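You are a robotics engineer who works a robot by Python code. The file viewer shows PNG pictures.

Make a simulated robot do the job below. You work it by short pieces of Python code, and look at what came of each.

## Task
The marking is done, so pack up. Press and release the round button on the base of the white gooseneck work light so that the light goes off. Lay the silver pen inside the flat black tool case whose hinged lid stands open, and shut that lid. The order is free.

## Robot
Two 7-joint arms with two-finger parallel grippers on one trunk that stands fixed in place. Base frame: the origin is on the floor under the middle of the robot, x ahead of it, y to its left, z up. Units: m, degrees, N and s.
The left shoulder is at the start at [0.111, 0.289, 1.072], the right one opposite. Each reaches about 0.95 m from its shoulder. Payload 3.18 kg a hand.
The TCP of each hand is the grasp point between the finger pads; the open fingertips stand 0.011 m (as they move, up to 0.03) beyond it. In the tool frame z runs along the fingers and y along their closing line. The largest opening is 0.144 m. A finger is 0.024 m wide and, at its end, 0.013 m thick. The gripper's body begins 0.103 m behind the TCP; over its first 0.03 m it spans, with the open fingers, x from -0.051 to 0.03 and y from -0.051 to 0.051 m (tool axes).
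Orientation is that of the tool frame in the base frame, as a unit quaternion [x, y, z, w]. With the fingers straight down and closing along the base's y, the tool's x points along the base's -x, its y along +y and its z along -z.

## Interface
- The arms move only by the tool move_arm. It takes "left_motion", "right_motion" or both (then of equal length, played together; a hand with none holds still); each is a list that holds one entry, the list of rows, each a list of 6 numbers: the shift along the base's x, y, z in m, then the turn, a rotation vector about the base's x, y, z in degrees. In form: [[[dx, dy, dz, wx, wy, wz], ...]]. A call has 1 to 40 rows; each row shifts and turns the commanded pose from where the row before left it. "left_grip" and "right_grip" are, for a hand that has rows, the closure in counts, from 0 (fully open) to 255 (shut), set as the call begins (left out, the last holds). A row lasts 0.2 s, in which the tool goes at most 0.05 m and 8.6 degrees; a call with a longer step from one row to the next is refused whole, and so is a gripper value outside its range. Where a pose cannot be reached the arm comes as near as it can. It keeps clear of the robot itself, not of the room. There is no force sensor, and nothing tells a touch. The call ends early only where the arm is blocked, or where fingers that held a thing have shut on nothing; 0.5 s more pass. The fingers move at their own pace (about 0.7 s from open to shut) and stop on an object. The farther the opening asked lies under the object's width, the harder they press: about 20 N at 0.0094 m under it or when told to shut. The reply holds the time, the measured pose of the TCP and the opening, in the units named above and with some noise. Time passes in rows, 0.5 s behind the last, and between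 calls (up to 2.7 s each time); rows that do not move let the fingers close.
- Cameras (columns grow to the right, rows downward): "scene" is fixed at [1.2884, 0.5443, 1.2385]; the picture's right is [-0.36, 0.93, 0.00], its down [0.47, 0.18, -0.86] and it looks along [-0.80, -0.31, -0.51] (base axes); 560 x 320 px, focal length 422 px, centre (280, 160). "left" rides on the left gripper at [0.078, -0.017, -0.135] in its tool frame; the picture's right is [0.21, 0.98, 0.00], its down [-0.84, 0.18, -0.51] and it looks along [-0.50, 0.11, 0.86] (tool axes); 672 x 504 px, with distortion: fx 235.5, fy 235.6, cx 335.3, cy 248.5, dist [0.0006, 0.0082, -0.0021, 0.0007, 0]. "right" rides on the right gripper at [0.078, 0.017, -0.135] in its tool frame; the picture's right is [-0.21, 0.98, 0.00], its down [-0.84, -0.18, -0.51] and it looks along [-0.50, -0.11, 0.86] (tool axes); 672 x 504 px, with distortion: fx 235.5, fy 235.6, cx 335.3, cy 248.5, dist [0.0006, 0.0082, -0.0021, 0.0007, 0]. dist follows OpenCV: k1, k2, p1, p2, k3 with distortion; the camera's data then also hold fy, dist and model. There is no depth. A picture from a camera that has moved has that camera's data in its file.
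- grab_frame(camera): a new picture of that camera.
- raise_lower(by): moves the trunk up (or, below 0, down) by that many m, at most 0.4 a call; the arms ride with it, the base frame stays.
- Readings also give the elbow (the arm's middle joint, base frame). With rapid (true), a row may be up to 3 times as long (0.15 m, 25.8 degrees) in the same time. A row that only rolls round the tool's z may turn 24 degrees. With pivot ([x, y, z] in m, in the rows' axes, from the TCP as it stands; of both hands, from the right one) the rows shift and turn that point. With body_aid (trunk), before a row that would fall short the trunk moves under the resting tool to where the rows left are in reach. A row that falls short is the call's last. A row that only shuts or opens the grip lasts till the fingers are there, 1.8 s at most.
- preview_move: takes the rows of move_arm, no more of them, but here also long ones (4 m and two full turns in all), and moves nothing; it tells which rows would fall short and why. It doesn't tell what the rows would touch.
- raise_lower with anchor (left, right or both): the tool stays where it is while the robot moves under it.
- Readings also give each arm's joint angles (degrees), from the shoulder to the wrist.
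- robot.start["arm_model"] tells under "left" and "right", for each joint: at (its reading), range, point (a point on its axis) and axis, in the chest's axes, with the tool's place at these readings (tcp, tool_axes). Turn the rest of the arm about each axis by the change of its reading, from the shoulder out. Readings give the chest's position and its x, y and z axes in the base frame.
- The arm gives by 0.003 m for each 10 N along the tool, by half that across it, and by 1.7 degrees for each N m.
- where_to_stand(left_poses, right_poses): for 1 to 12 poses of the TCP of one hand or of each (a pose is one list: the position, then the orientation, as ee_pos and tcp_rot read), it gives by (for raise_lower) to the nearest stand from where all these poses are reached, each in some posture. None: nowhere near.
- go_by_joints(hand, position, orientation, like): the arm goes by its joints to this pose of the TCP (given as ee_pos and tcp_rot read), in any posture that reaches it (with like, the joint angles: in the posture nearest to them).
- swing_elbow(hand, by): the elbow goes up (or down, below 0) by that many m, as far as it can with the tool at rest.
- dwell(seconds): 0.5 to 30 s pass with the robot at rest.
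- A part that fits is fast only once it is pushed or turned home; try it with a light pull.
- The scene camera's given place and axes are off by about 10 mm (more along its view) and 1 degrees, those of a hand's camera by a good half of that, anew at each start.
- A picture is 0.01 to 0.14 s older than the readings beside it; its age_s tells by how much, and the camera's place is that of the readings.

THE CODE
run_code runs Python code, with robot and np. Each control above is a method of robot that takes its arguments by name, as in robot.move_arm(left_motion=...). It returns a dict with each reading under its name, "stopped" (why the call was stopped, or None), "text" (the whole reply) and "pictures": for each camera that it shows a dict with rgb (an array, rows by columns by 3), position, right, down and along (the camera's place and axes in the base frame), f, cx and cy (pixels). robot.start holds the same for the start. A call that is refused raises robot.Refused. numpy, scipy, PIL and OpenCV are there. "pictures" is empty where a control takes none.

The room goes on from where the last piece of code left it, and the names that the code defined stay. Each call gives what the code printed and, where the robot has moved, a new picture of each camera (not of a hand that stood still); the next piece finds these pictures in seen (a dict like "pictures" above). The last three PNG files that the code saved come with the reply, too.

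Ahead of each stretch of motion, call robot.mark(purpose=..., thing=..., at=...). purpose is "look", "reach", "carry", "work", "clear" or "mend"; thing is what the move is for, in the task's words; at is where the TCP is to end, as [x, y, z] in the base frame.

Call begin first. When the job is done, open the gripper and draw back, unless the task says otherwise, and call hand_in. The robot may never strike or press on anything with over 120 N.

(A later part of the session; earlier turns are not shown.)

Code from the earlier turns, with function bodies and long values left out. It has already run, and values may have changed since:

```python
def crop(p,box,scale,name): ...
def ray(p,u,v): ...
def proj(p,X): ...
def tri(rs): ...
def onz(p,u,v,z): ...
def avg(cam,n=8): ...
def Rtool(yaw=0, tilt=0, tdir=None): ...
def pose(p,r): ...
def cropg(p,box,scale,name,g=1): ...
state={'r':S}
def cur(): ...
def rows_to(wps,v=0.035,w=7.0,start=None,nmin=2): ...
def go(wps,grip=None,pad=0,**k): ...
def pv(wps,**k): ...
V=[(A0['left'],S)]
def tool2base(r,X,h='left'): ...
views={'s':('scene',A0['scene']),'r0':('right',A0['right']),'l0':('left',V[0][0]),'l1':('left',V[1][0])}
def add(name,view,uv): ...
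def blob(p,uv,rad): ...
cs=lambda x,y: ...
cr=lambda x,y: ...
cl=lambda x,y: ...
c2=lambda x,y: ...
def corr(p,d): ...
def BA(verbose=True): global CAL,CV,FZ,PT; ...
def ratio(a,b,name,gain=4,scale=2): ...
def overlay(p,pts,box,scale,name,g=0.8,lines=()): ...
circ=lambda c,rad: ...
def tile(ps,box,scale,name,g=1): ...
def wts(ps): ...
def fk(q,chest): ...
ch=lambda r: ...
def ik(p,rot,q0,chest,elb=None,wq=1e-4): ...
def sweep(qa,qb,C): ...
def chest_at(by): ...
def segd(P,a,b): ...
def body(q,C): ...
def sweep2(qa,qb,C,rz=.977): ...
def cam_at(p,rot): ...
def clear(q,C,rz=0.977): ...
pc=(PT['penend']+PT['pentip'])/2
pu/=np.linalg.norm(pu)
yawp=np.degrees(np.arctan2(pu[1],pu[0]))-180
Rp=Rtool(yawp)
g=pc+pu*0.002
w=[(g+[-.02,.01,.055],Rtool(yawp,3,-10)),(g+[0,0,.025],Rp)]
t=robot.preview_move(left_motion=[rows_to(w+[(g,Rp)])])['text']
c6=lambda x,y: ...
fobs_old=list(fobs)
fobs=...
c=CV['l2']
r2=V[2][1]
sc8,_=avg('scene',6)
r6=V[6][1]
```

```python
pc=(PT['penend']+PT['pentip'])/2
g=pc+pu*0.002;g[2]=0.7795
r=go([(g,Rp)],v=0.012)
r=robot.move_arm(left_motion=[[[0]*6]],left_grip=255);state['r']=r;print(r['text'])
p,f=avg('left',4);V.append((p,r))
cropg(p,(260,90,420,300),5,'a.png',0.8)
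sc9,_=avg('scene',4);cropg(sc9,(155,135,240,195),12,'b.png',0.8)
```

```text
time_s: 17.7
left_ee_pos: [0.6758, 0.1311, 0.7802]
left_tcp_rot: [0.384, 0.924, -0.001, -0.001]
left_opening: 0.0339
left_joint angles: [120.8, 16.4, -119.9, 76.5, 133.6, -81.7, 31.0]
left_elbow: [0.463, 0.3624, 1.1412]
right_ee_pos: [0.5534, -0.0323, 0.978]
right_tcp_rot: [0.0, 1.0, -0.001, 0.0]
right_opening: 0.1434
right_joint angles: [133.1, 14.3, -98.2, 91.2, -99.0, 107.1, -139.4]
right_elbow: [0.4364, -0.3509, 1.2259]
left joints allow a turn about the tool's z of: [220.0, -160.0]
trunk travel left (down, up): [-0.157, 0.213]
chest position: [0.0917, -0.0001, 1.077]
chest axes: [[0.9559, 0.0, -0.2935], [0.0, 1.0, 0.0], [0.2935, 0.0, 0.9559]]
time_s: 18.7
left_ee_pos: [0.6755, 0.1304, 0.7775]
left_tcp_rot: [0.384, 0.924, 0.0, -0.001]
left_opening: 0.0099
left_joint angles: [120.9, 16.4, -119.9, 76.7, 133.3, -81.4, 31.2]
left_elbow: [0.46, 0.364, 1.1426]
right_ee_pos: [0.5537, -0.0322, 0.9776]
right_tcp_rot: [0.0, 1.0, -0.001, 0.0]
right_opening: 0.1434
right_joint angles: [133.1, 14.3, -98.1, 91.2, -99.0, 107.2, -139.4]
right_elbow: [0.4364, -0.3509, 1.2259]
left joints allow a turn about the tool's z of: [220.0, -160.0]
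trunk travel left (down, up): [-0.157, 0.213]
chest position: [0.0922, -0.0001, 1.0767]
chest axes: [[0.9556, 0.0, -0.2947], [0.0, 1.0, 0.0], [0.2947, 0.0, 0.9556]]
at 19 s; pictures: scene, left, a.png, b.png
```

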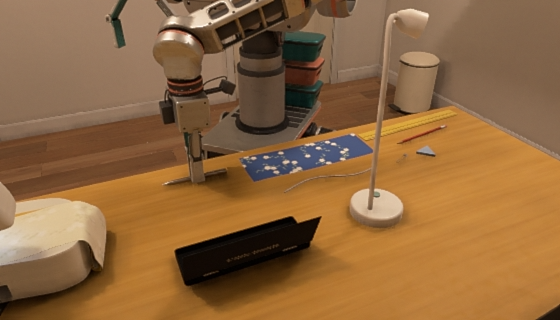

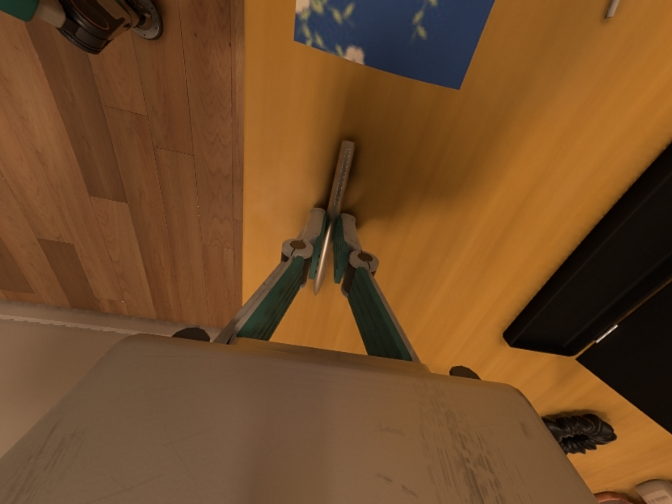

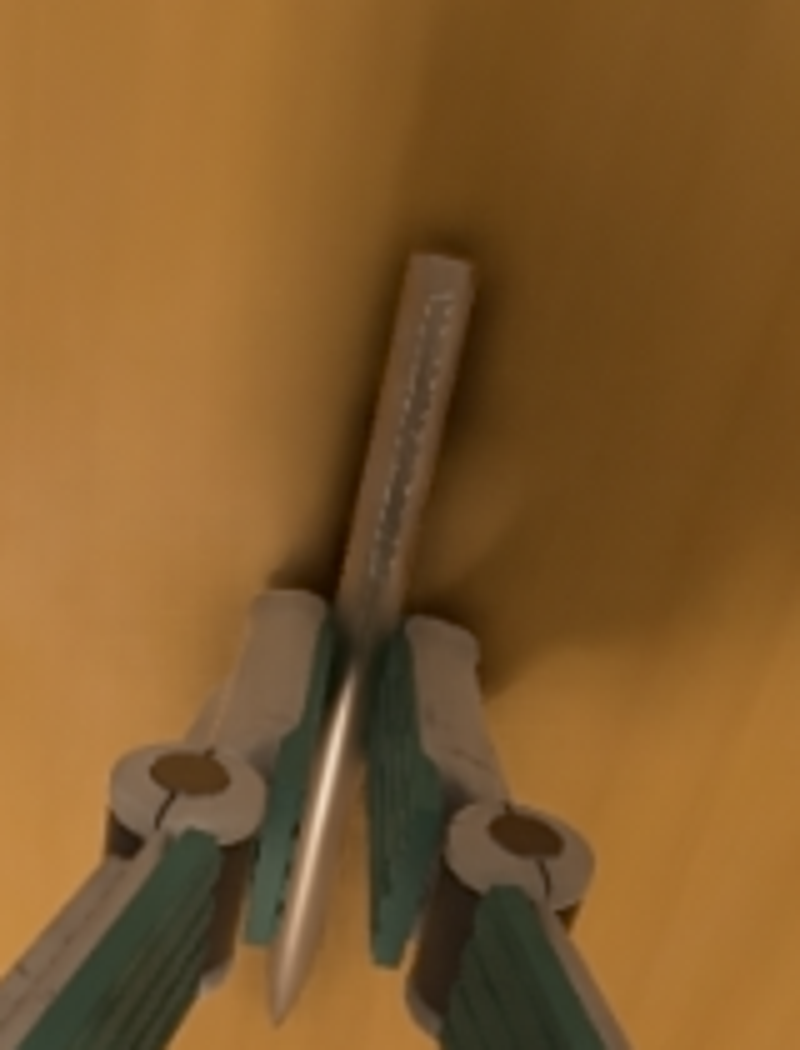

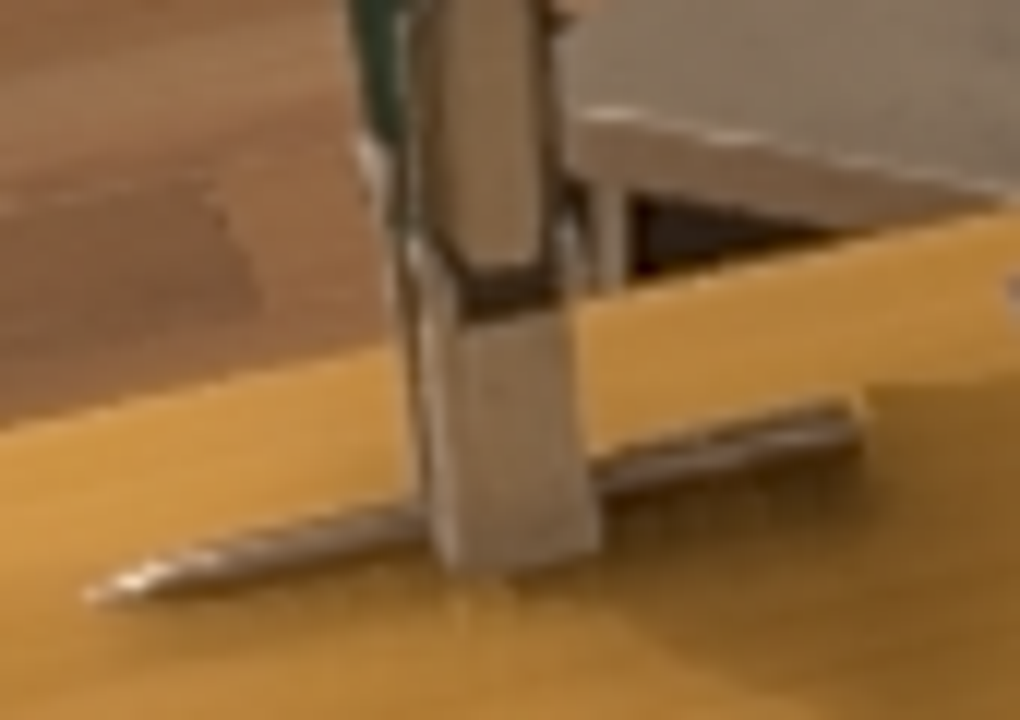

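```python
hm=(PT['lidBL']+PT['lidBR'])/2;u=PT['lidTR']-PT['lidTL'];u[2]=0;u/=np.linalg.norm(u);nrm=np.array([-u[1],u[0],0]);Z=np.array([0,0,1.])
O=hm*[1,1,0]
CF=lambda a,b,z:O+a*u+b*nrm+z*Z
loc=lambda X:np.array([(X-O)@u,(X-O)@nrm,X[2]])
yawc=np.degrees(np.arctan2(u[1],u[0]));azn=yawc+90
for n in ['lidTL','lidTR','lidBL','lidBR']:print(n,loc(PT[n]))
rect=lambda a,b0,b1,z:np.array([CF(-a,b0,z),CF(a,b0,z),CF(a,b1,z),CF(-a,b1,z),CF(-a,b0,z)])
ls=[rect(.105,-.076,-.003,.7615),rect(.105,-.076,-.003,.747),rect(.099,-.070,-.009,.750)]
overlay(CV['l5'],[],(420,165,650,335),6,'a.png',0.4,ls)
overlay(CV['l1'],[],(185,205,300,300),10,'b.png',0.4,ls)
overlay(CV['s'],[],(160,200,340,300),7,'c.png',0.4,ls)
qn=np.array(state['r']['left_joint angles'],float);C0=ch(state['r']);p0,r0=cur()
for tilt,a in [(10,-.015),(12,-.012),(14,-.01)]:
    Rc=Rtool(yawc,tilt,azn);T=CF(a,-.041,.761)-Rc.apply([0,0,.025])
    q,e=ik(T,Rc,qn,C0,wq=3e-4);print(tilt,T,q.round(),round(e,4),np.round(clear(q,C0),3))
    pv([(p0+[.003,.005,.04],Rp),((p0+T)/2+[-.005,0,.065],Rtool(yawc,tilt*.6,azn)),(T+[-.007,-.007,.035],Rc),(T,Rc)])
```

```text
lidTL [-0.1056  0.0244  0.8325]
lidTR [0.1042 0.0244 0.8328]
lidBL [-0.1051  0.0001  0.7626]
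lidBR [ 0.1051 -0.0001  0.7639]
10 [0.8201 0.3169 0.7856] [ 113.   17. -119.   40.  131.  -87.    1.] 0.0003 [0.072 0.006 0.232]
every row is in reach
12 [0.8215 0.3142 0.7855] [ 114.   17. -120.   43.  129.  -85.    3.] 0.0002 [0.072 0.006 0.228]
every row is in reach
14 [0.8223 0.3122 0.7853] [ 115.   17. -121.   46.  126.  -83.    5.] 0.0002 [0.073 0.006 0.222]
every row is in reach
at 19 s; pictures: scene, a.png, b.png, c.png
```

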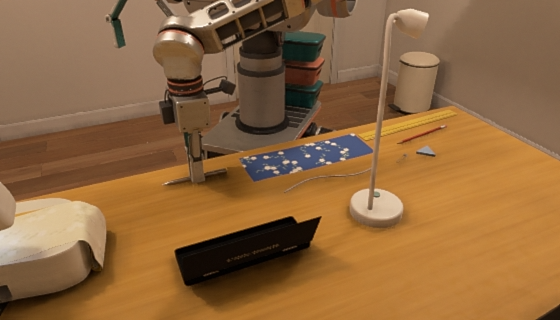

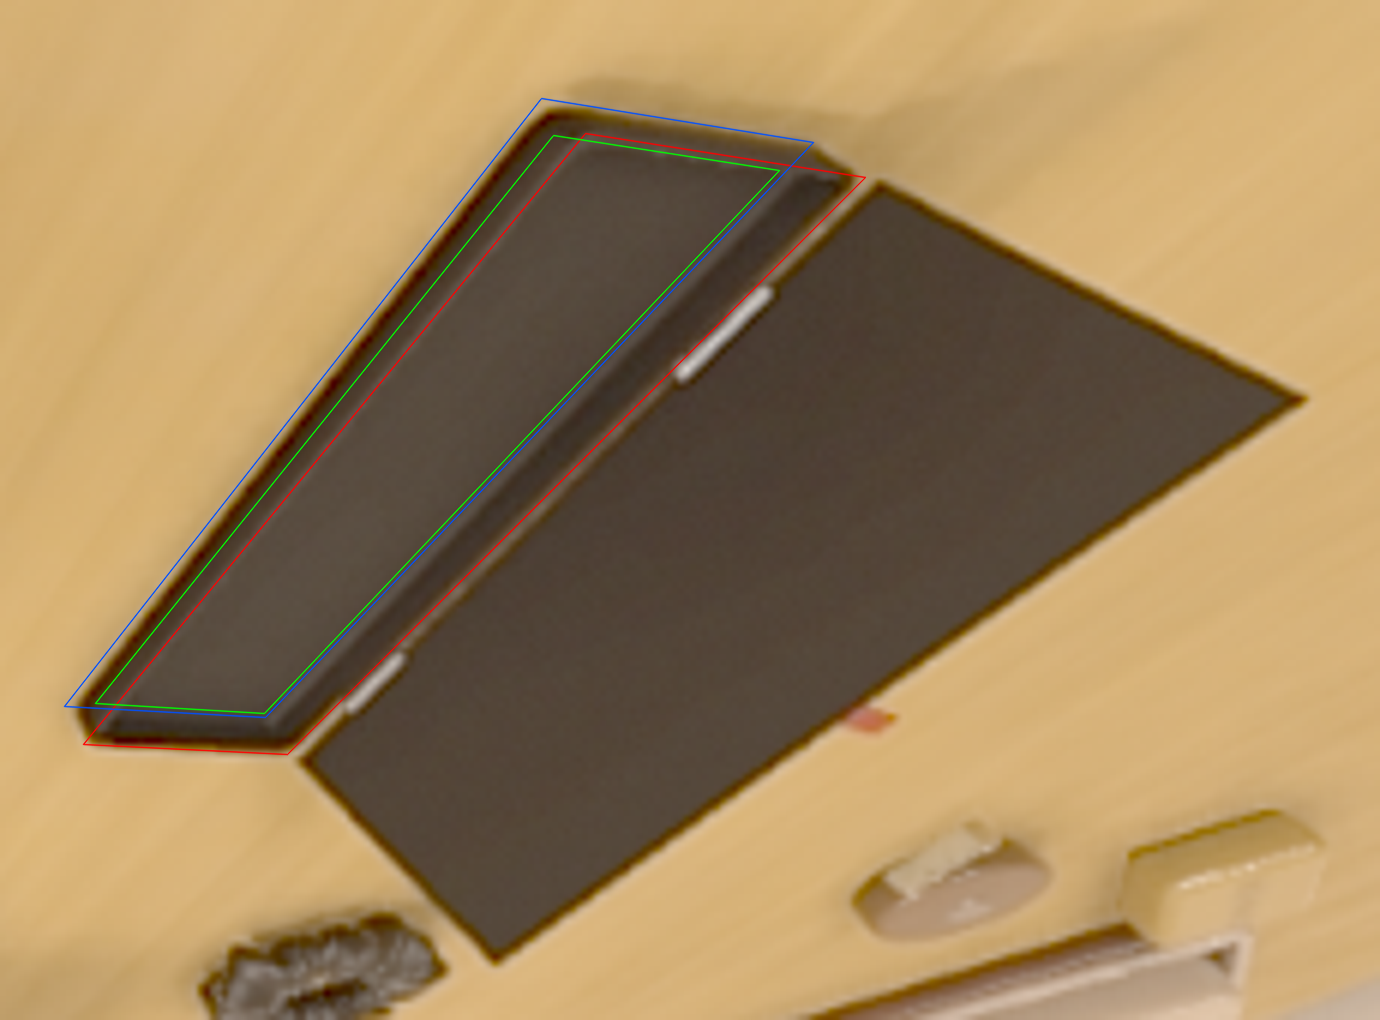

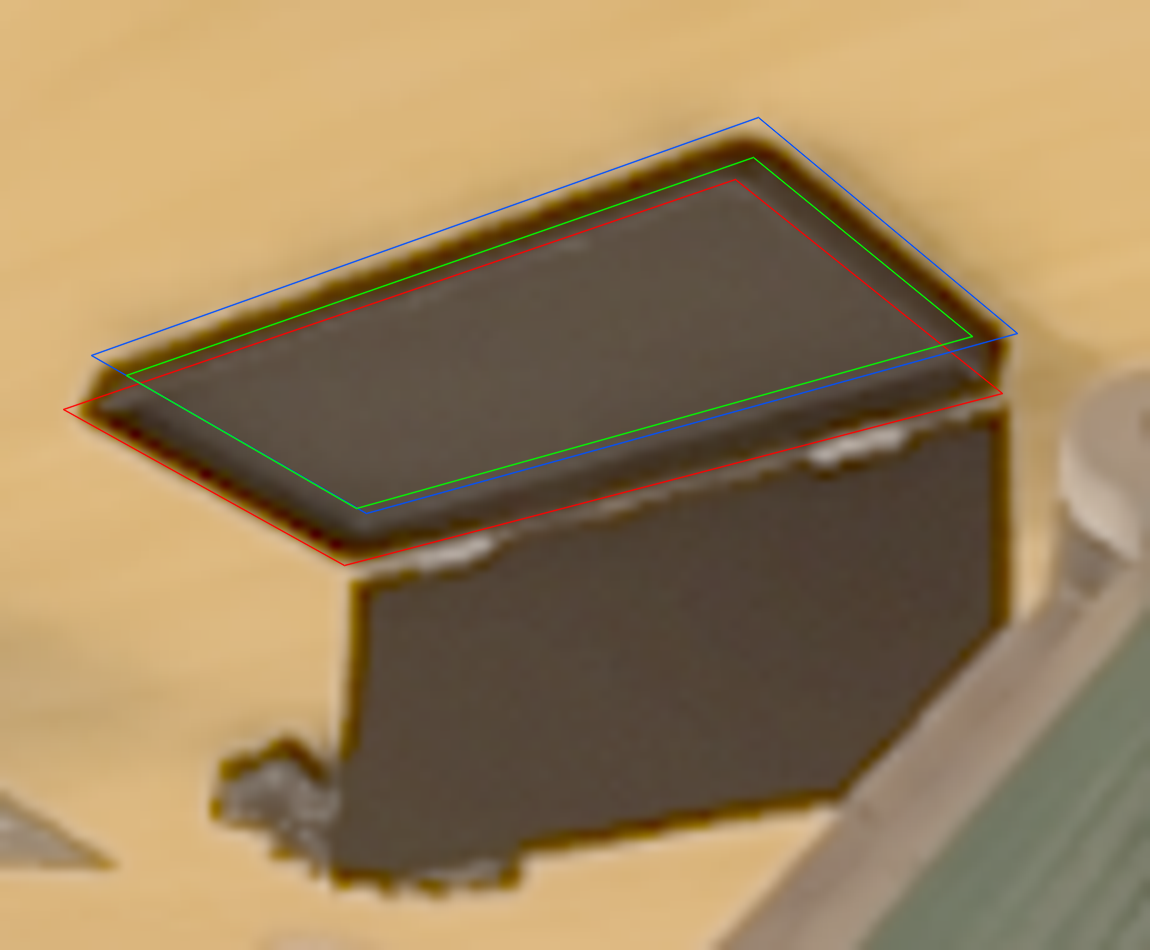

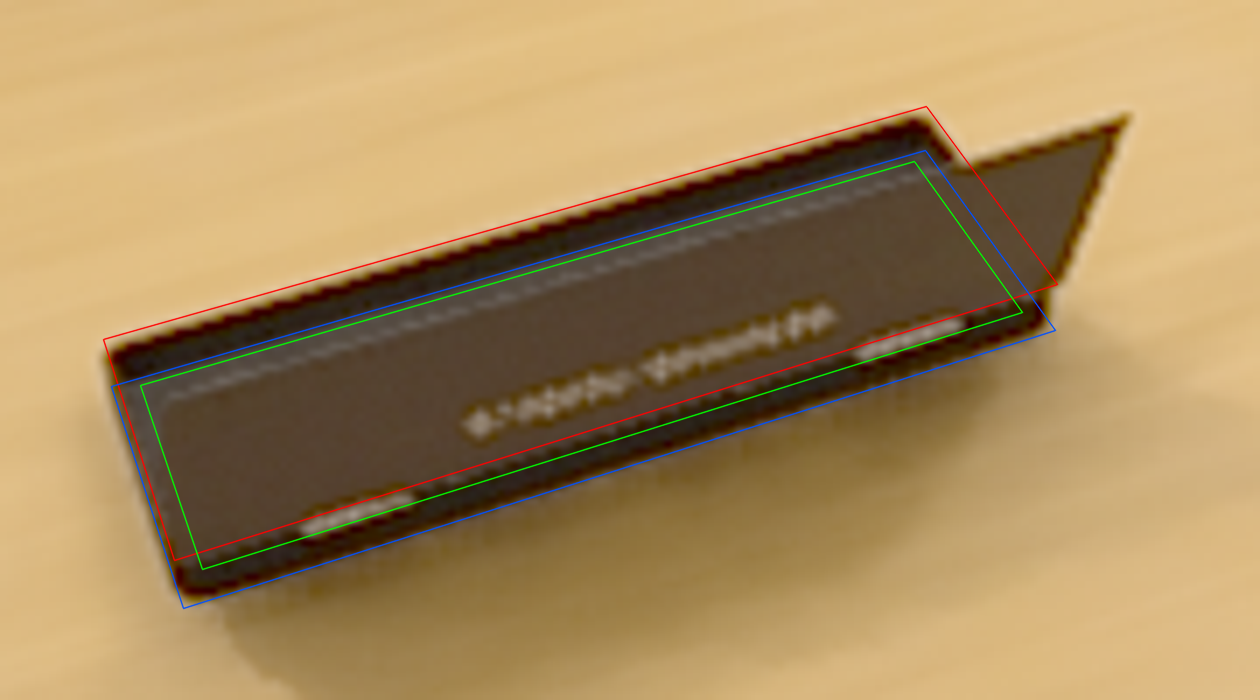

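```python
tilt=8;Rc=Rtool(yawc,tilt,azn);T=CF(-.014,-.0385,.759)-Rc.apply([0,0,.025])
w=[(p0+[.003,.005,.03],Rp),((p0+T)/2+[-.005,0,.055],Rtool(yawc,tilt*.6,azn)),(T+[-.015,-.015,.042],Rc),(T+[-.002,-.002,.022],Rc)]
t=robot.preview_move(left_motion=[rows_to(w+[(T,Rc)])])['text'];print(t)
if 'every row' in t:
    robot.mark(purpose="carry",thing="silver pen",at=T.tolist())
    r=go(w,v=0.025)
    p,f=avg('left',6);V.append((p,r));c=corr(p,CAL['left'])
    ls=[rect(.104,-.074,-.004,.761),rect(.098,-.068,-.009,.7505)]
    overlay(c,[tool2base(r,[[.0645,0,.025],[-.069,0,.025]])],(220,40,560,350),3.5,'a.png',0.5,ls)
```

```text
every row is in reach
time_s: 21.5
left_ee_pos: [0.8203, 0.3179, 0.8074]
left_tcp_rot: [0.387, 0.919, 0.065, 0.028]
left_opening: 0.0099
left_joint angles: [112.7, 16.1, -115.0, 36.1, 132.7, -92.4, 0.3]
left_elbow: [0.4702, 0.3615, 1.0962]
right_ee_pos: [0.5537, -0.0322, 0.9777]
right_tcp_rot: [0.0, 1.0, -0.001, 0.0]
right_opening: 0.1434
right_joint angles: [132.8, 14.3, -98.2, 91.1, -99.0, 107.0, -139.4]
right_elbow: [0.4366, -0.3454, 1.2253]
left joints allow a turn about the tool's z of: [170.0, -180.0]
trunk travel left (down, up): [-0.157, 0.213]
chest position: [0.0908, 0.0002, 1.0794]
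chest axes: [[0.9566, 0.0, -0.2913], [0.0, 1.0, 0.0], [0.2913, 0.0, 0.9566]]
at 22 s; pictures: scene, left, a.png
```

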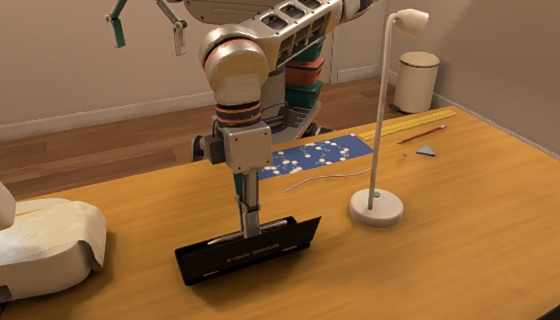

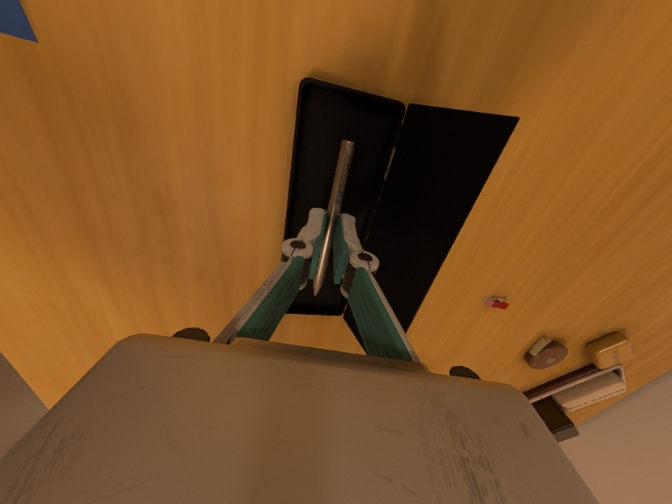

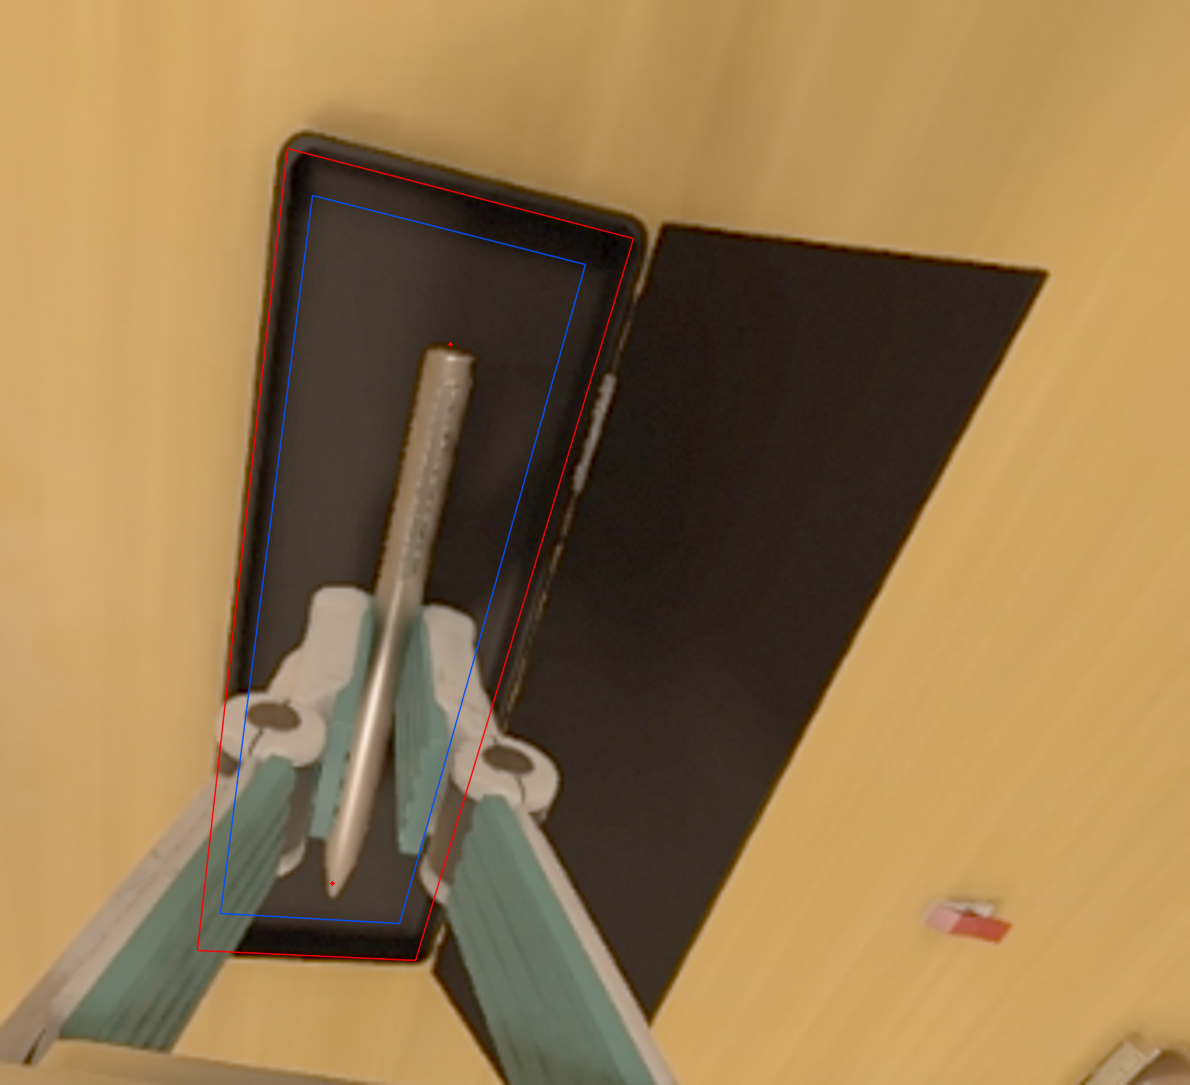

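```python
r=go([(T+[0,0,.001],Rc)],v=0.011)
robot.mark(purpose="clear",thing="silver pen",at=(T+[0,0,.001]).tolist())
r=robot.move_arm(left_motion=[[[0]*6]],left_grip=222);state['r']=r;print(r['text'])
p,f=avg('left',4);cropg(p,(220,20,560,370),3,'a.png',0.5)
qn=np.array(r['left_joint angles'],float);C0=ch(r)
for tilt,az,a in [(20,azn,-.03),(24,azn,-.03),(28,azn,-.02),(20,20,0),(24,20,0),(20,0,0),(20,20,-.02),(18,10,-.02)]:
    Rl_=Rtool(yawc,tilt,az)
    out=[]
    for b,z in ((.045,.85),(.045,.82)):
        X=CF(a,b,z)-Rl_.apply([0,0,.028]);q,e=ik(X,Rl_,qn,C0,wq=3e-4);out+=[q[3].round(),round(e,3),round(clear(q,C0)[0],3)]
    print(tilt,az,a,np.array(out))
```

```text
time_s: 22.8
left_ee_pos: [0.8224, 0.318, 0.7847]
left_tcp_rot: [0.385, 0.92, 0.065, 0.029]
left_opening: 0.0099
left_joint angles: [110.1, 14.9, -114.4, 33.1, 131.3, -90.7, -1.5]
left_elbow: [0.4701, 0.3556, 1.0799]
right_ee_pos: [0.5538, -0.0322, 0.9776]
right_tcp_rot: [0.0, 1.0, -0.001, 0.0]
right_opening: 0.1434
right_joint angles: [132.8, 14.3, -98.2, 91.1, -99.0, 107.0, -139.4]
right_elbow: [0.4366, -0.3454, 1.2253]
left joints allow a turn about the tool's z of: [170.0, -180.0]
trunk travel left (down, up): [-0.157, 0.213]
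chest position: [0.0908, 0.0003, 1.0794]
chest axes: [[0.9566, 0.0, -0.2913], [0.0, 1.0, -0.0001], [0.2913, 0.0001, 0.9566]]
time_s: 23.3
left_ee_pos: [0.8222, 0.3177, 0.7851]
left_tcp_rot: [0.386, 0.92, 0.065, 0.027]
left_opening: 0.0186
left_joint angles: [110.1, 14.9, -114.4, 33.1, 131.3, -90.8, -1.5]
left_elbow: [0.4707, 0.3531, 1.0796]
right_ee_pos: [0.5536, -0.0324, 0.9775]
right_tcp_rot: [0.0, 1.0, -0.001, 0.0]
right_opening: 0.1441
right_joint angles: [132.8, 14.3, -98.3, 91.1, -99.0, 107.0, -139.4]
right_elbow: [0.4366, -0.3454, 1.2253]
left joints allow a turn about the tool's z of: [170.0, -180.0]
trunk travel left (down, up): [-0.157, 0.213]
chest position: [0.0905, 0.0001, 1.0795]
chest axes: [[0.9568, 0.0, -0.2907], [0.0, 1.0, 0.0001], [0.2907, -0.0001, 0.9568]]
20 44.47411922286467 -0.03 [23.     0.     0.08  25.     0.     0.075]
24 44.47411922286467 -0.03 [36.     0.     0.068 37.     0.     0.063]
28 44.47411922286467 -0.02 [41.     0.     0.074 41.     0.     0.071]
20 20 0 [23.     0.     0.071 24.     0.     0.066]
24 20 0 [39.     0.     0.049 39.     0.     0.044]
20 0 0 [26.     0.     0.043 28.     0.     0.037]
20 20 -0.02 [36.     0.     0.042 36.     0.     0.036]
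18 10 -0.02 [30.     0.     0.039 31.     0.     0.033]
at 23 s; pictures: scene, left, a.png
```

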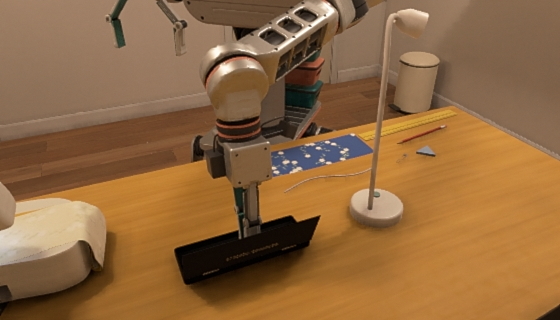

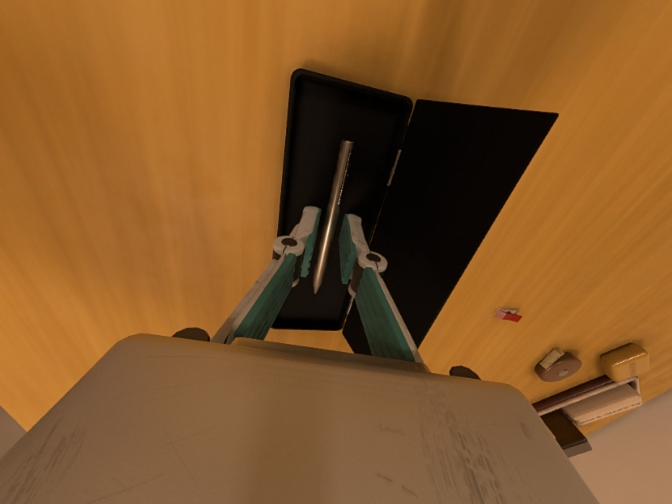

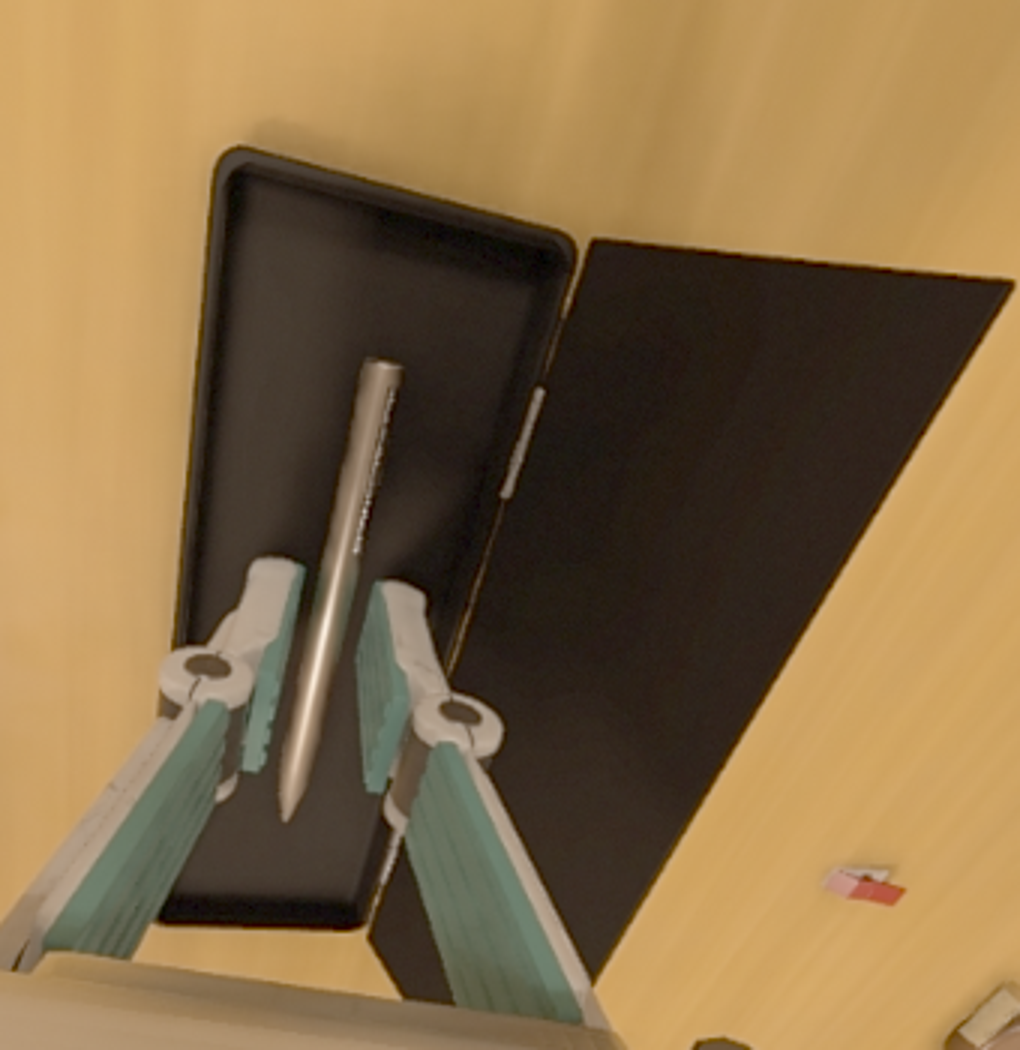

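```python
Kt=np.array([0,-.013,.028]);aa=-.022
def KP(b,z,tilt=25,a=aa):
    ro=Rtool(yawc,tilt,azn);return (CF(a,b,z)-ro.apply(Kt),ro)
p0,r0=cur();print(loc(p0+r0.apply(Kt)))
w1=[(p0+[-.002,-.002,.022],r0),KP(-.04,.835,15,-.018),KP(-.015,.853,20,-.02)]
w2=[KP(.026,.85,25),KP(.039,.819,25)]
t=robot.preview_move(left_motion=[rows_to(w1+w2)])['text'];print(t)
if 'every row' in t:
    robot.mark(purpose="reach",thing="hinged lid of the black tool case",at=w2[-1][0].tolist())
    r=go(w1,v=0.025)
    print(clear(np.array(r['left_joint angles']),ch(r)))
    if r['stopped'] is None and r['left_elbow'][1]<0.39:
        r=go(w2,grip=255,v=0.018)
        print(clear(np.array(r['left_joint angles']),ch(r)),loc(tool2base(r,Kt)))
    p,f=avg('left',4);cropg(p,(120,40,500,370),3,'a.png',0.5)
```

```text
[-0.0141 -0.0522  0.7556]
every row is in reach
time_s: 25.1
left_ee_pos: [0.8403, 0.3439, 0.8831]
left_tcp_rot: [0.382, 0.908, 0.16, 0.068]
left_opening: 0.0188
left_joint angles: [121.9, 18.7, -119.9, 45.5, 125.1, -89.4, 5.7]
left_elbow: [0.4547, 0.3795, 1.1467]
right_ee_pos: [0.5537, -0.0323, 0.9776]
right_tcp_rot: [0.0, 1.0, -0.001, 0.0]
right_opening: 0.1432
right_joint angles: [133.1, 14.3, -98.1, 91.2, -99.0, 107.2, -139.4]
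right_elbow: [0.4372, -0.3482, 1.2238]
left joints allow a turn about the tool's z of: [180.0, -170.0]
trunk travel left (down, up): [-0.157, 0.213]
chest position: [0.092, -0.0, 1.0769]
chest axes: [[0.9555, 0.0, -0.2951], [0.0, 1.0, 0.0], [0.2951, 0.0, 0.9555]]
(np.float64(0.07695253333213742), np.float64(0.1032639428580926), np.float64(0.2322274193527677))
time_s: 26.7
left_ee_pos: [0.8745, 0.3807, 0.8496]
left_tcp_rot: [0.377, 0.901, 0.2, 0.082]
left_opening: 0.0001
left_joint angles: [115.0, 15.0, -118.8, 32.2, 118.4, -83.6, -2.6]
left_elbow: [0.4678, 0.3542, 1.1028]
right_ee_pos: [0.5538, -0.0323, 0.9776]
right_tcp_rot: [0.0, 1.0, -0.001, 0.0]
right_opening: 0.1442
right_joint angles: [133.2, 14.3, -98.1, 91.2, -99.0, 107.2, -139.4]
right_elbow: [0.4376, -0.3494, 1.2242]
left joints allow a turn about the tool's z of: [170.0, -180.0]
trunk travel left (down, up): [-0.157, 0.213]
chest position: [0.0921, -0.0, 1.0769]
chest axes: [[0.9555, 0.0, -0.2951], [0.0, 1.0, 0.0], [0.2951, 0.0, 0.9555]]
(np.float64(0.07447373900689438), np.float64(0.07010718334739696), np.float64(0.23676994541190616)) [-0.0224  0.0382  0.8187]
at 27 s; pictures: scene, left, a.png
```

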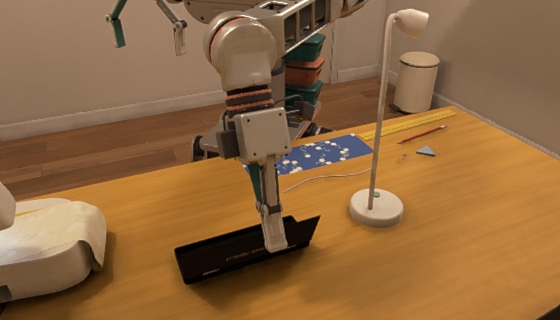

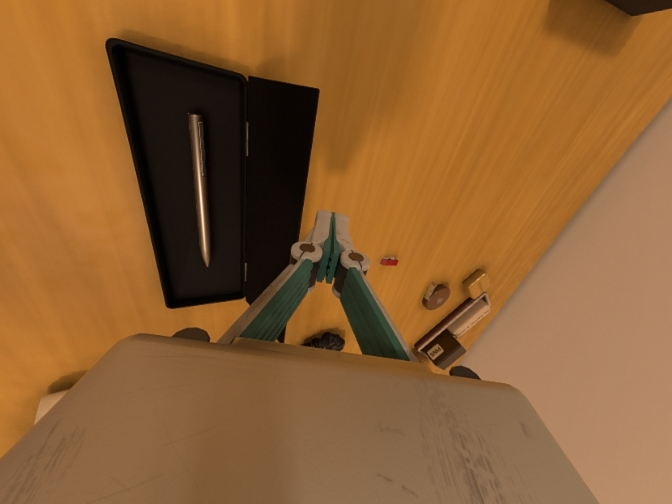

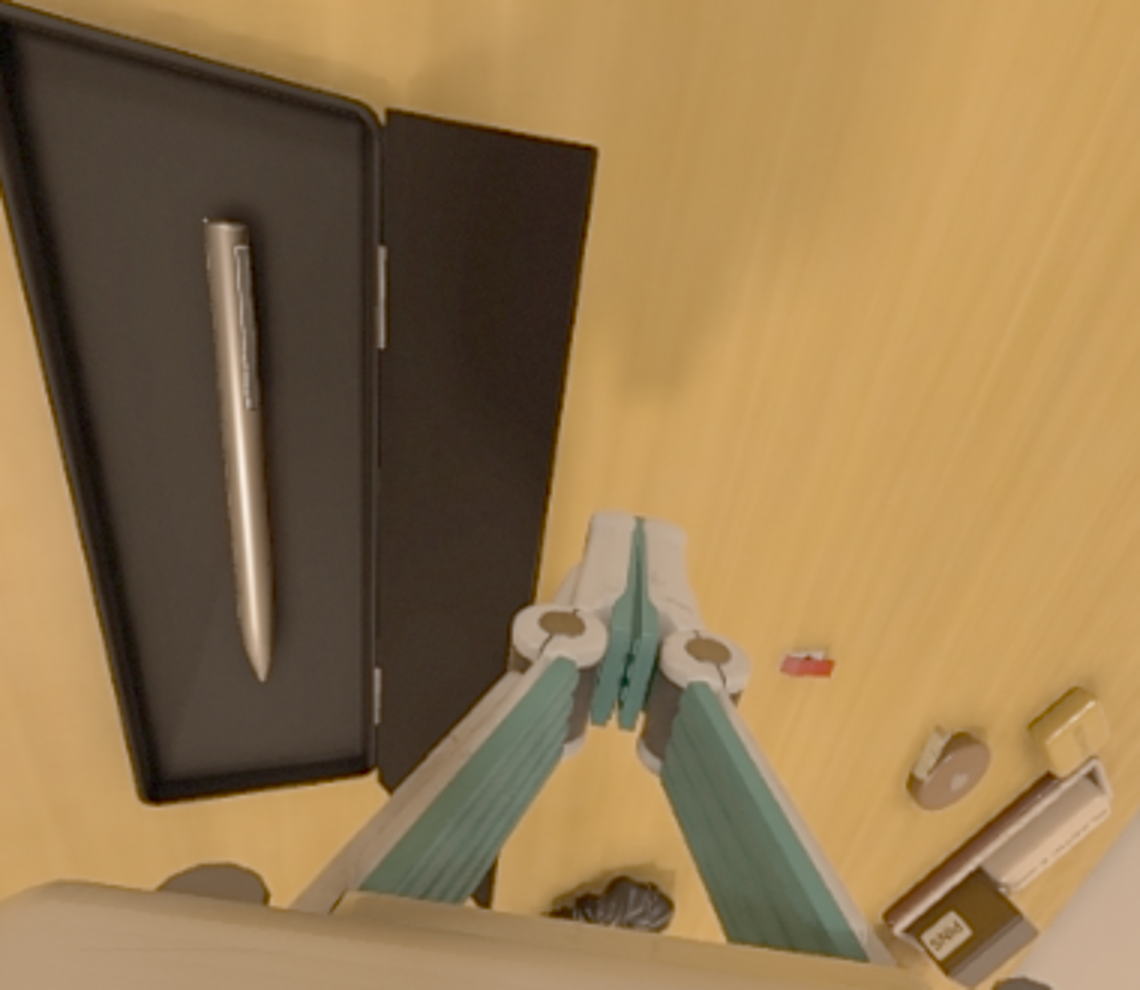

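```python
def arc(phi,rad,tilt): 
    f=np.radians(phi);return KP(-.001+rad*np.sin(f),.763+rad*np.cos(f),tilt)
w1=[arc(20,.064,23),arc(5,.063,20),arc(-10,.063,17),arc(-25,.063,14),arc(-45,.063,11)]
w2=[arc(-60,.063,9),arc(-75,.063,7),arc(-88,.063,6)]
t=robot.preview_move(left_motion=[rows_to(w1+w2,v=.011)])['text'];print(t)
if 'every row' in t:
    robot.mark(purpose="work",thing="hinged lid of the black tool case",at=w2[-1][0].tolist())
    r=go(w1,v=0.011)
    print(clear(np.array(r['left_joint angles']),ch(r)),loc(tool2base(r,Kt)))
    p,f=avg('left',4);c=corr(p,CAL['left']);overlay(c,[],(170,40,550,370),3,'a.png',0.5,[rect(.105,-.075,-.003,.763)])
    s_,_=avg('scene',4);overlay(corr(s_,CAL['scene']),[],(160,180,340,300),7,'b.png',0.5,[rect(.105,-.075,-.003,.763)])
```

```text
every row is in reach
time_s: 29.2
left_ee_pos: [0.8236, 0.3262, 0.8375]
left_tcp_rot: [0.384, 0.918, 0.088, 0.038]
left_opening: 0.0001
left_joint angles: [116.6, 18.2, -116.1, 41.1, 131.0, -92.3, 3.1]
left_elbow: [0.4629, 0.3718, 1.1169]
right_ee_pos: [0.5538, -0.0323, 0.9775]
right_tcp_rot: [0.0, 1.0, -0.001, 0.0]
right_opening: 0.1437
right_joint angles: [133.1, 14.3, -98.2, 91.2, -99.0, 107.1, -139.4]
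right_elbow: [0.4376, -0.3494, 1.2242]
left joints allow a turn about the tool's z of: [180.0, -180.0]
trunk travel left (down, up): [-0.157, 0.213]
chest position: [0.0919, -0.0, 1.0772]
chest axes: [[0.9558, 0.0, -0.2941], [0.0, 1.0, 0.0], [0.2941, 0.0, 0.9558]]
(np.float64(0.067561270096236), np.float64(0.056467329347681394), np.float64(0.23829509992009912)) [-0.019  -0.0437  0.8075]
at 29 s; pictures: scene, left, a.png, b.png
```

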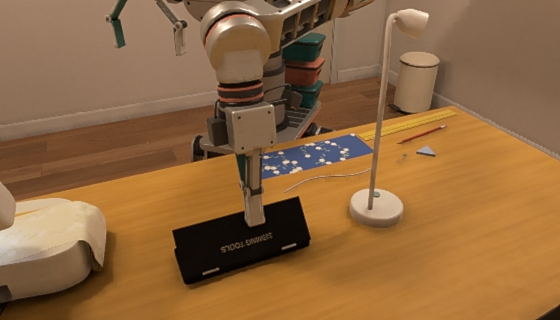

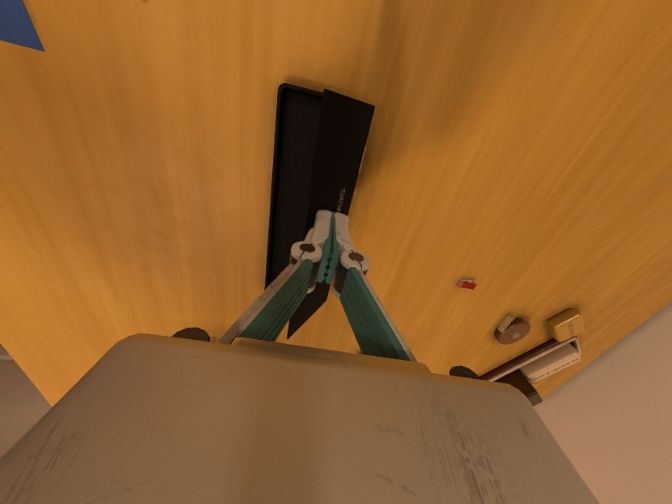

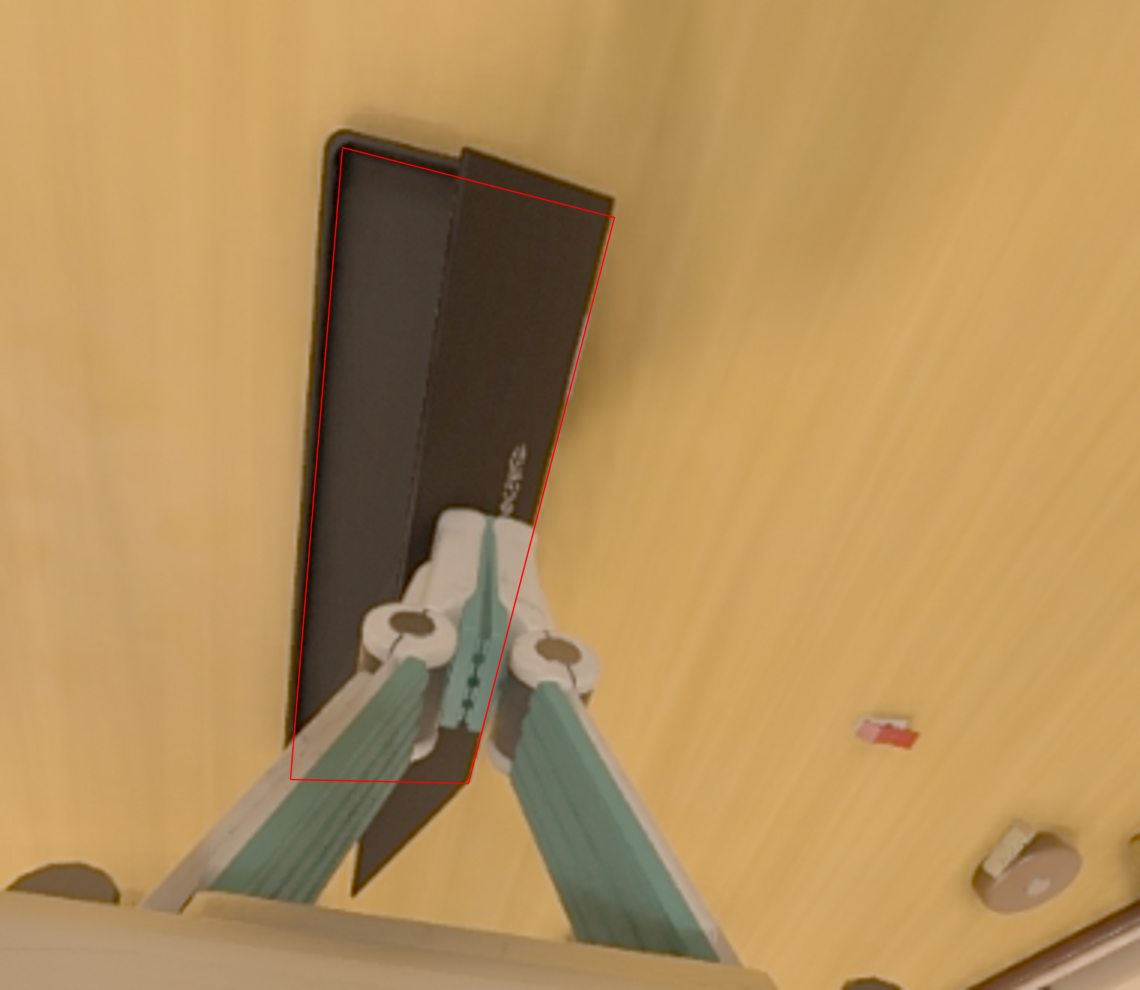

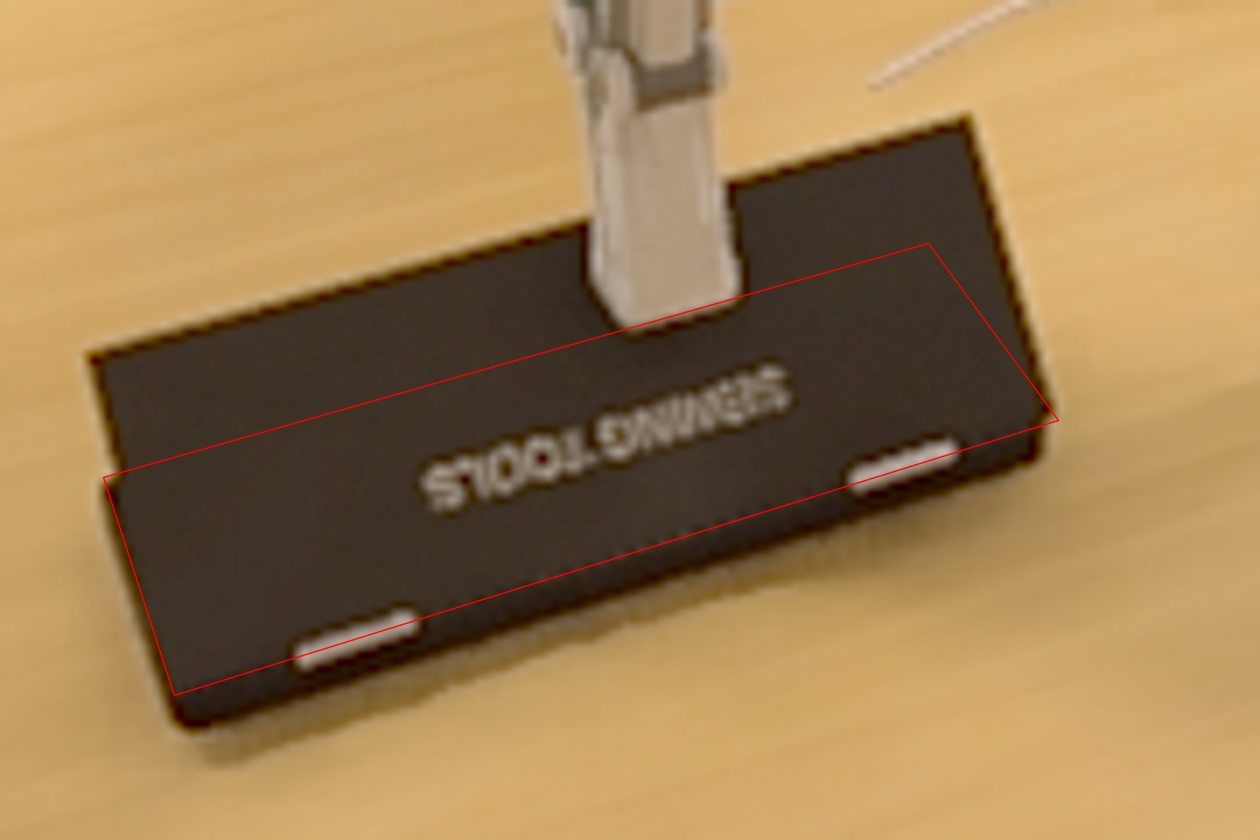

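```python
aa=-.02
w2=[arc(-60,.063,9),arc(-75,.063,7),KP(-.064,.761,6,aa)]
r=go(w2,v=0.008)
print(clear(np.array(r['left_joint angles']),ch(r)),loc(tool2base(r,Kt)))
p,f=avg('left',4);c=corr(p,CAL['left']);overlay(c,[],(170,40,550,370),3,'a.png',0.5,[rect(.105,-.075,-.003,.763)])
s_,_=avg('scene',6);s_press=s_;overlay(corr(s_,CAL['scene']),[rect(.105,-.075,-.003,.763)],(160,180,340,300),7,'b.png',0.5)
```

```text
time_s: 31.4
left_ee_pos: [0.8087, 0.3138, 0.7938]
left_tcp_rot: [0.388, 0.92, 0.049, 0.021]
left_opening: 0.0001
left_joint angles: [112.7, 17.6, -116.5, 39.2, 134.4, -90.9, 0.4]
left_elbow: [0.4664, 0.3728, 1.0948]
right_ee_pos: [0.5518, -0.0321, 0.9775]
right_tcp_rot: [0.0, 1.0, -0.001, -0.001]
right_opening: 0.1437
right_joint angles: [132.8, 14.3, -98.3, 91.1, -99.0, 107.0, -139.4]
right_elbow: [0.4381, -0.3445, 1.2257]
left joints allow a turn about the tool's z of: [180.0, -180.0]
trunk travel left (down, up): [-0.157, 0.213]
chest position: [0.0911, -0.0002, 1.0778]
chest axes: [[0.9565, 0.0, -0.2917], [0.0, 1.0, 0.0001], [0.2917, -0.0001, 0.9565]]
(np.float64(0.06672015848082075), np.float64(0.012441085105668548), np.float64(0.23836803158529252)) [-0.0207 -0.0656  0.7646]
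at 31 s; pictures: scene, left, a.png, b.png
```

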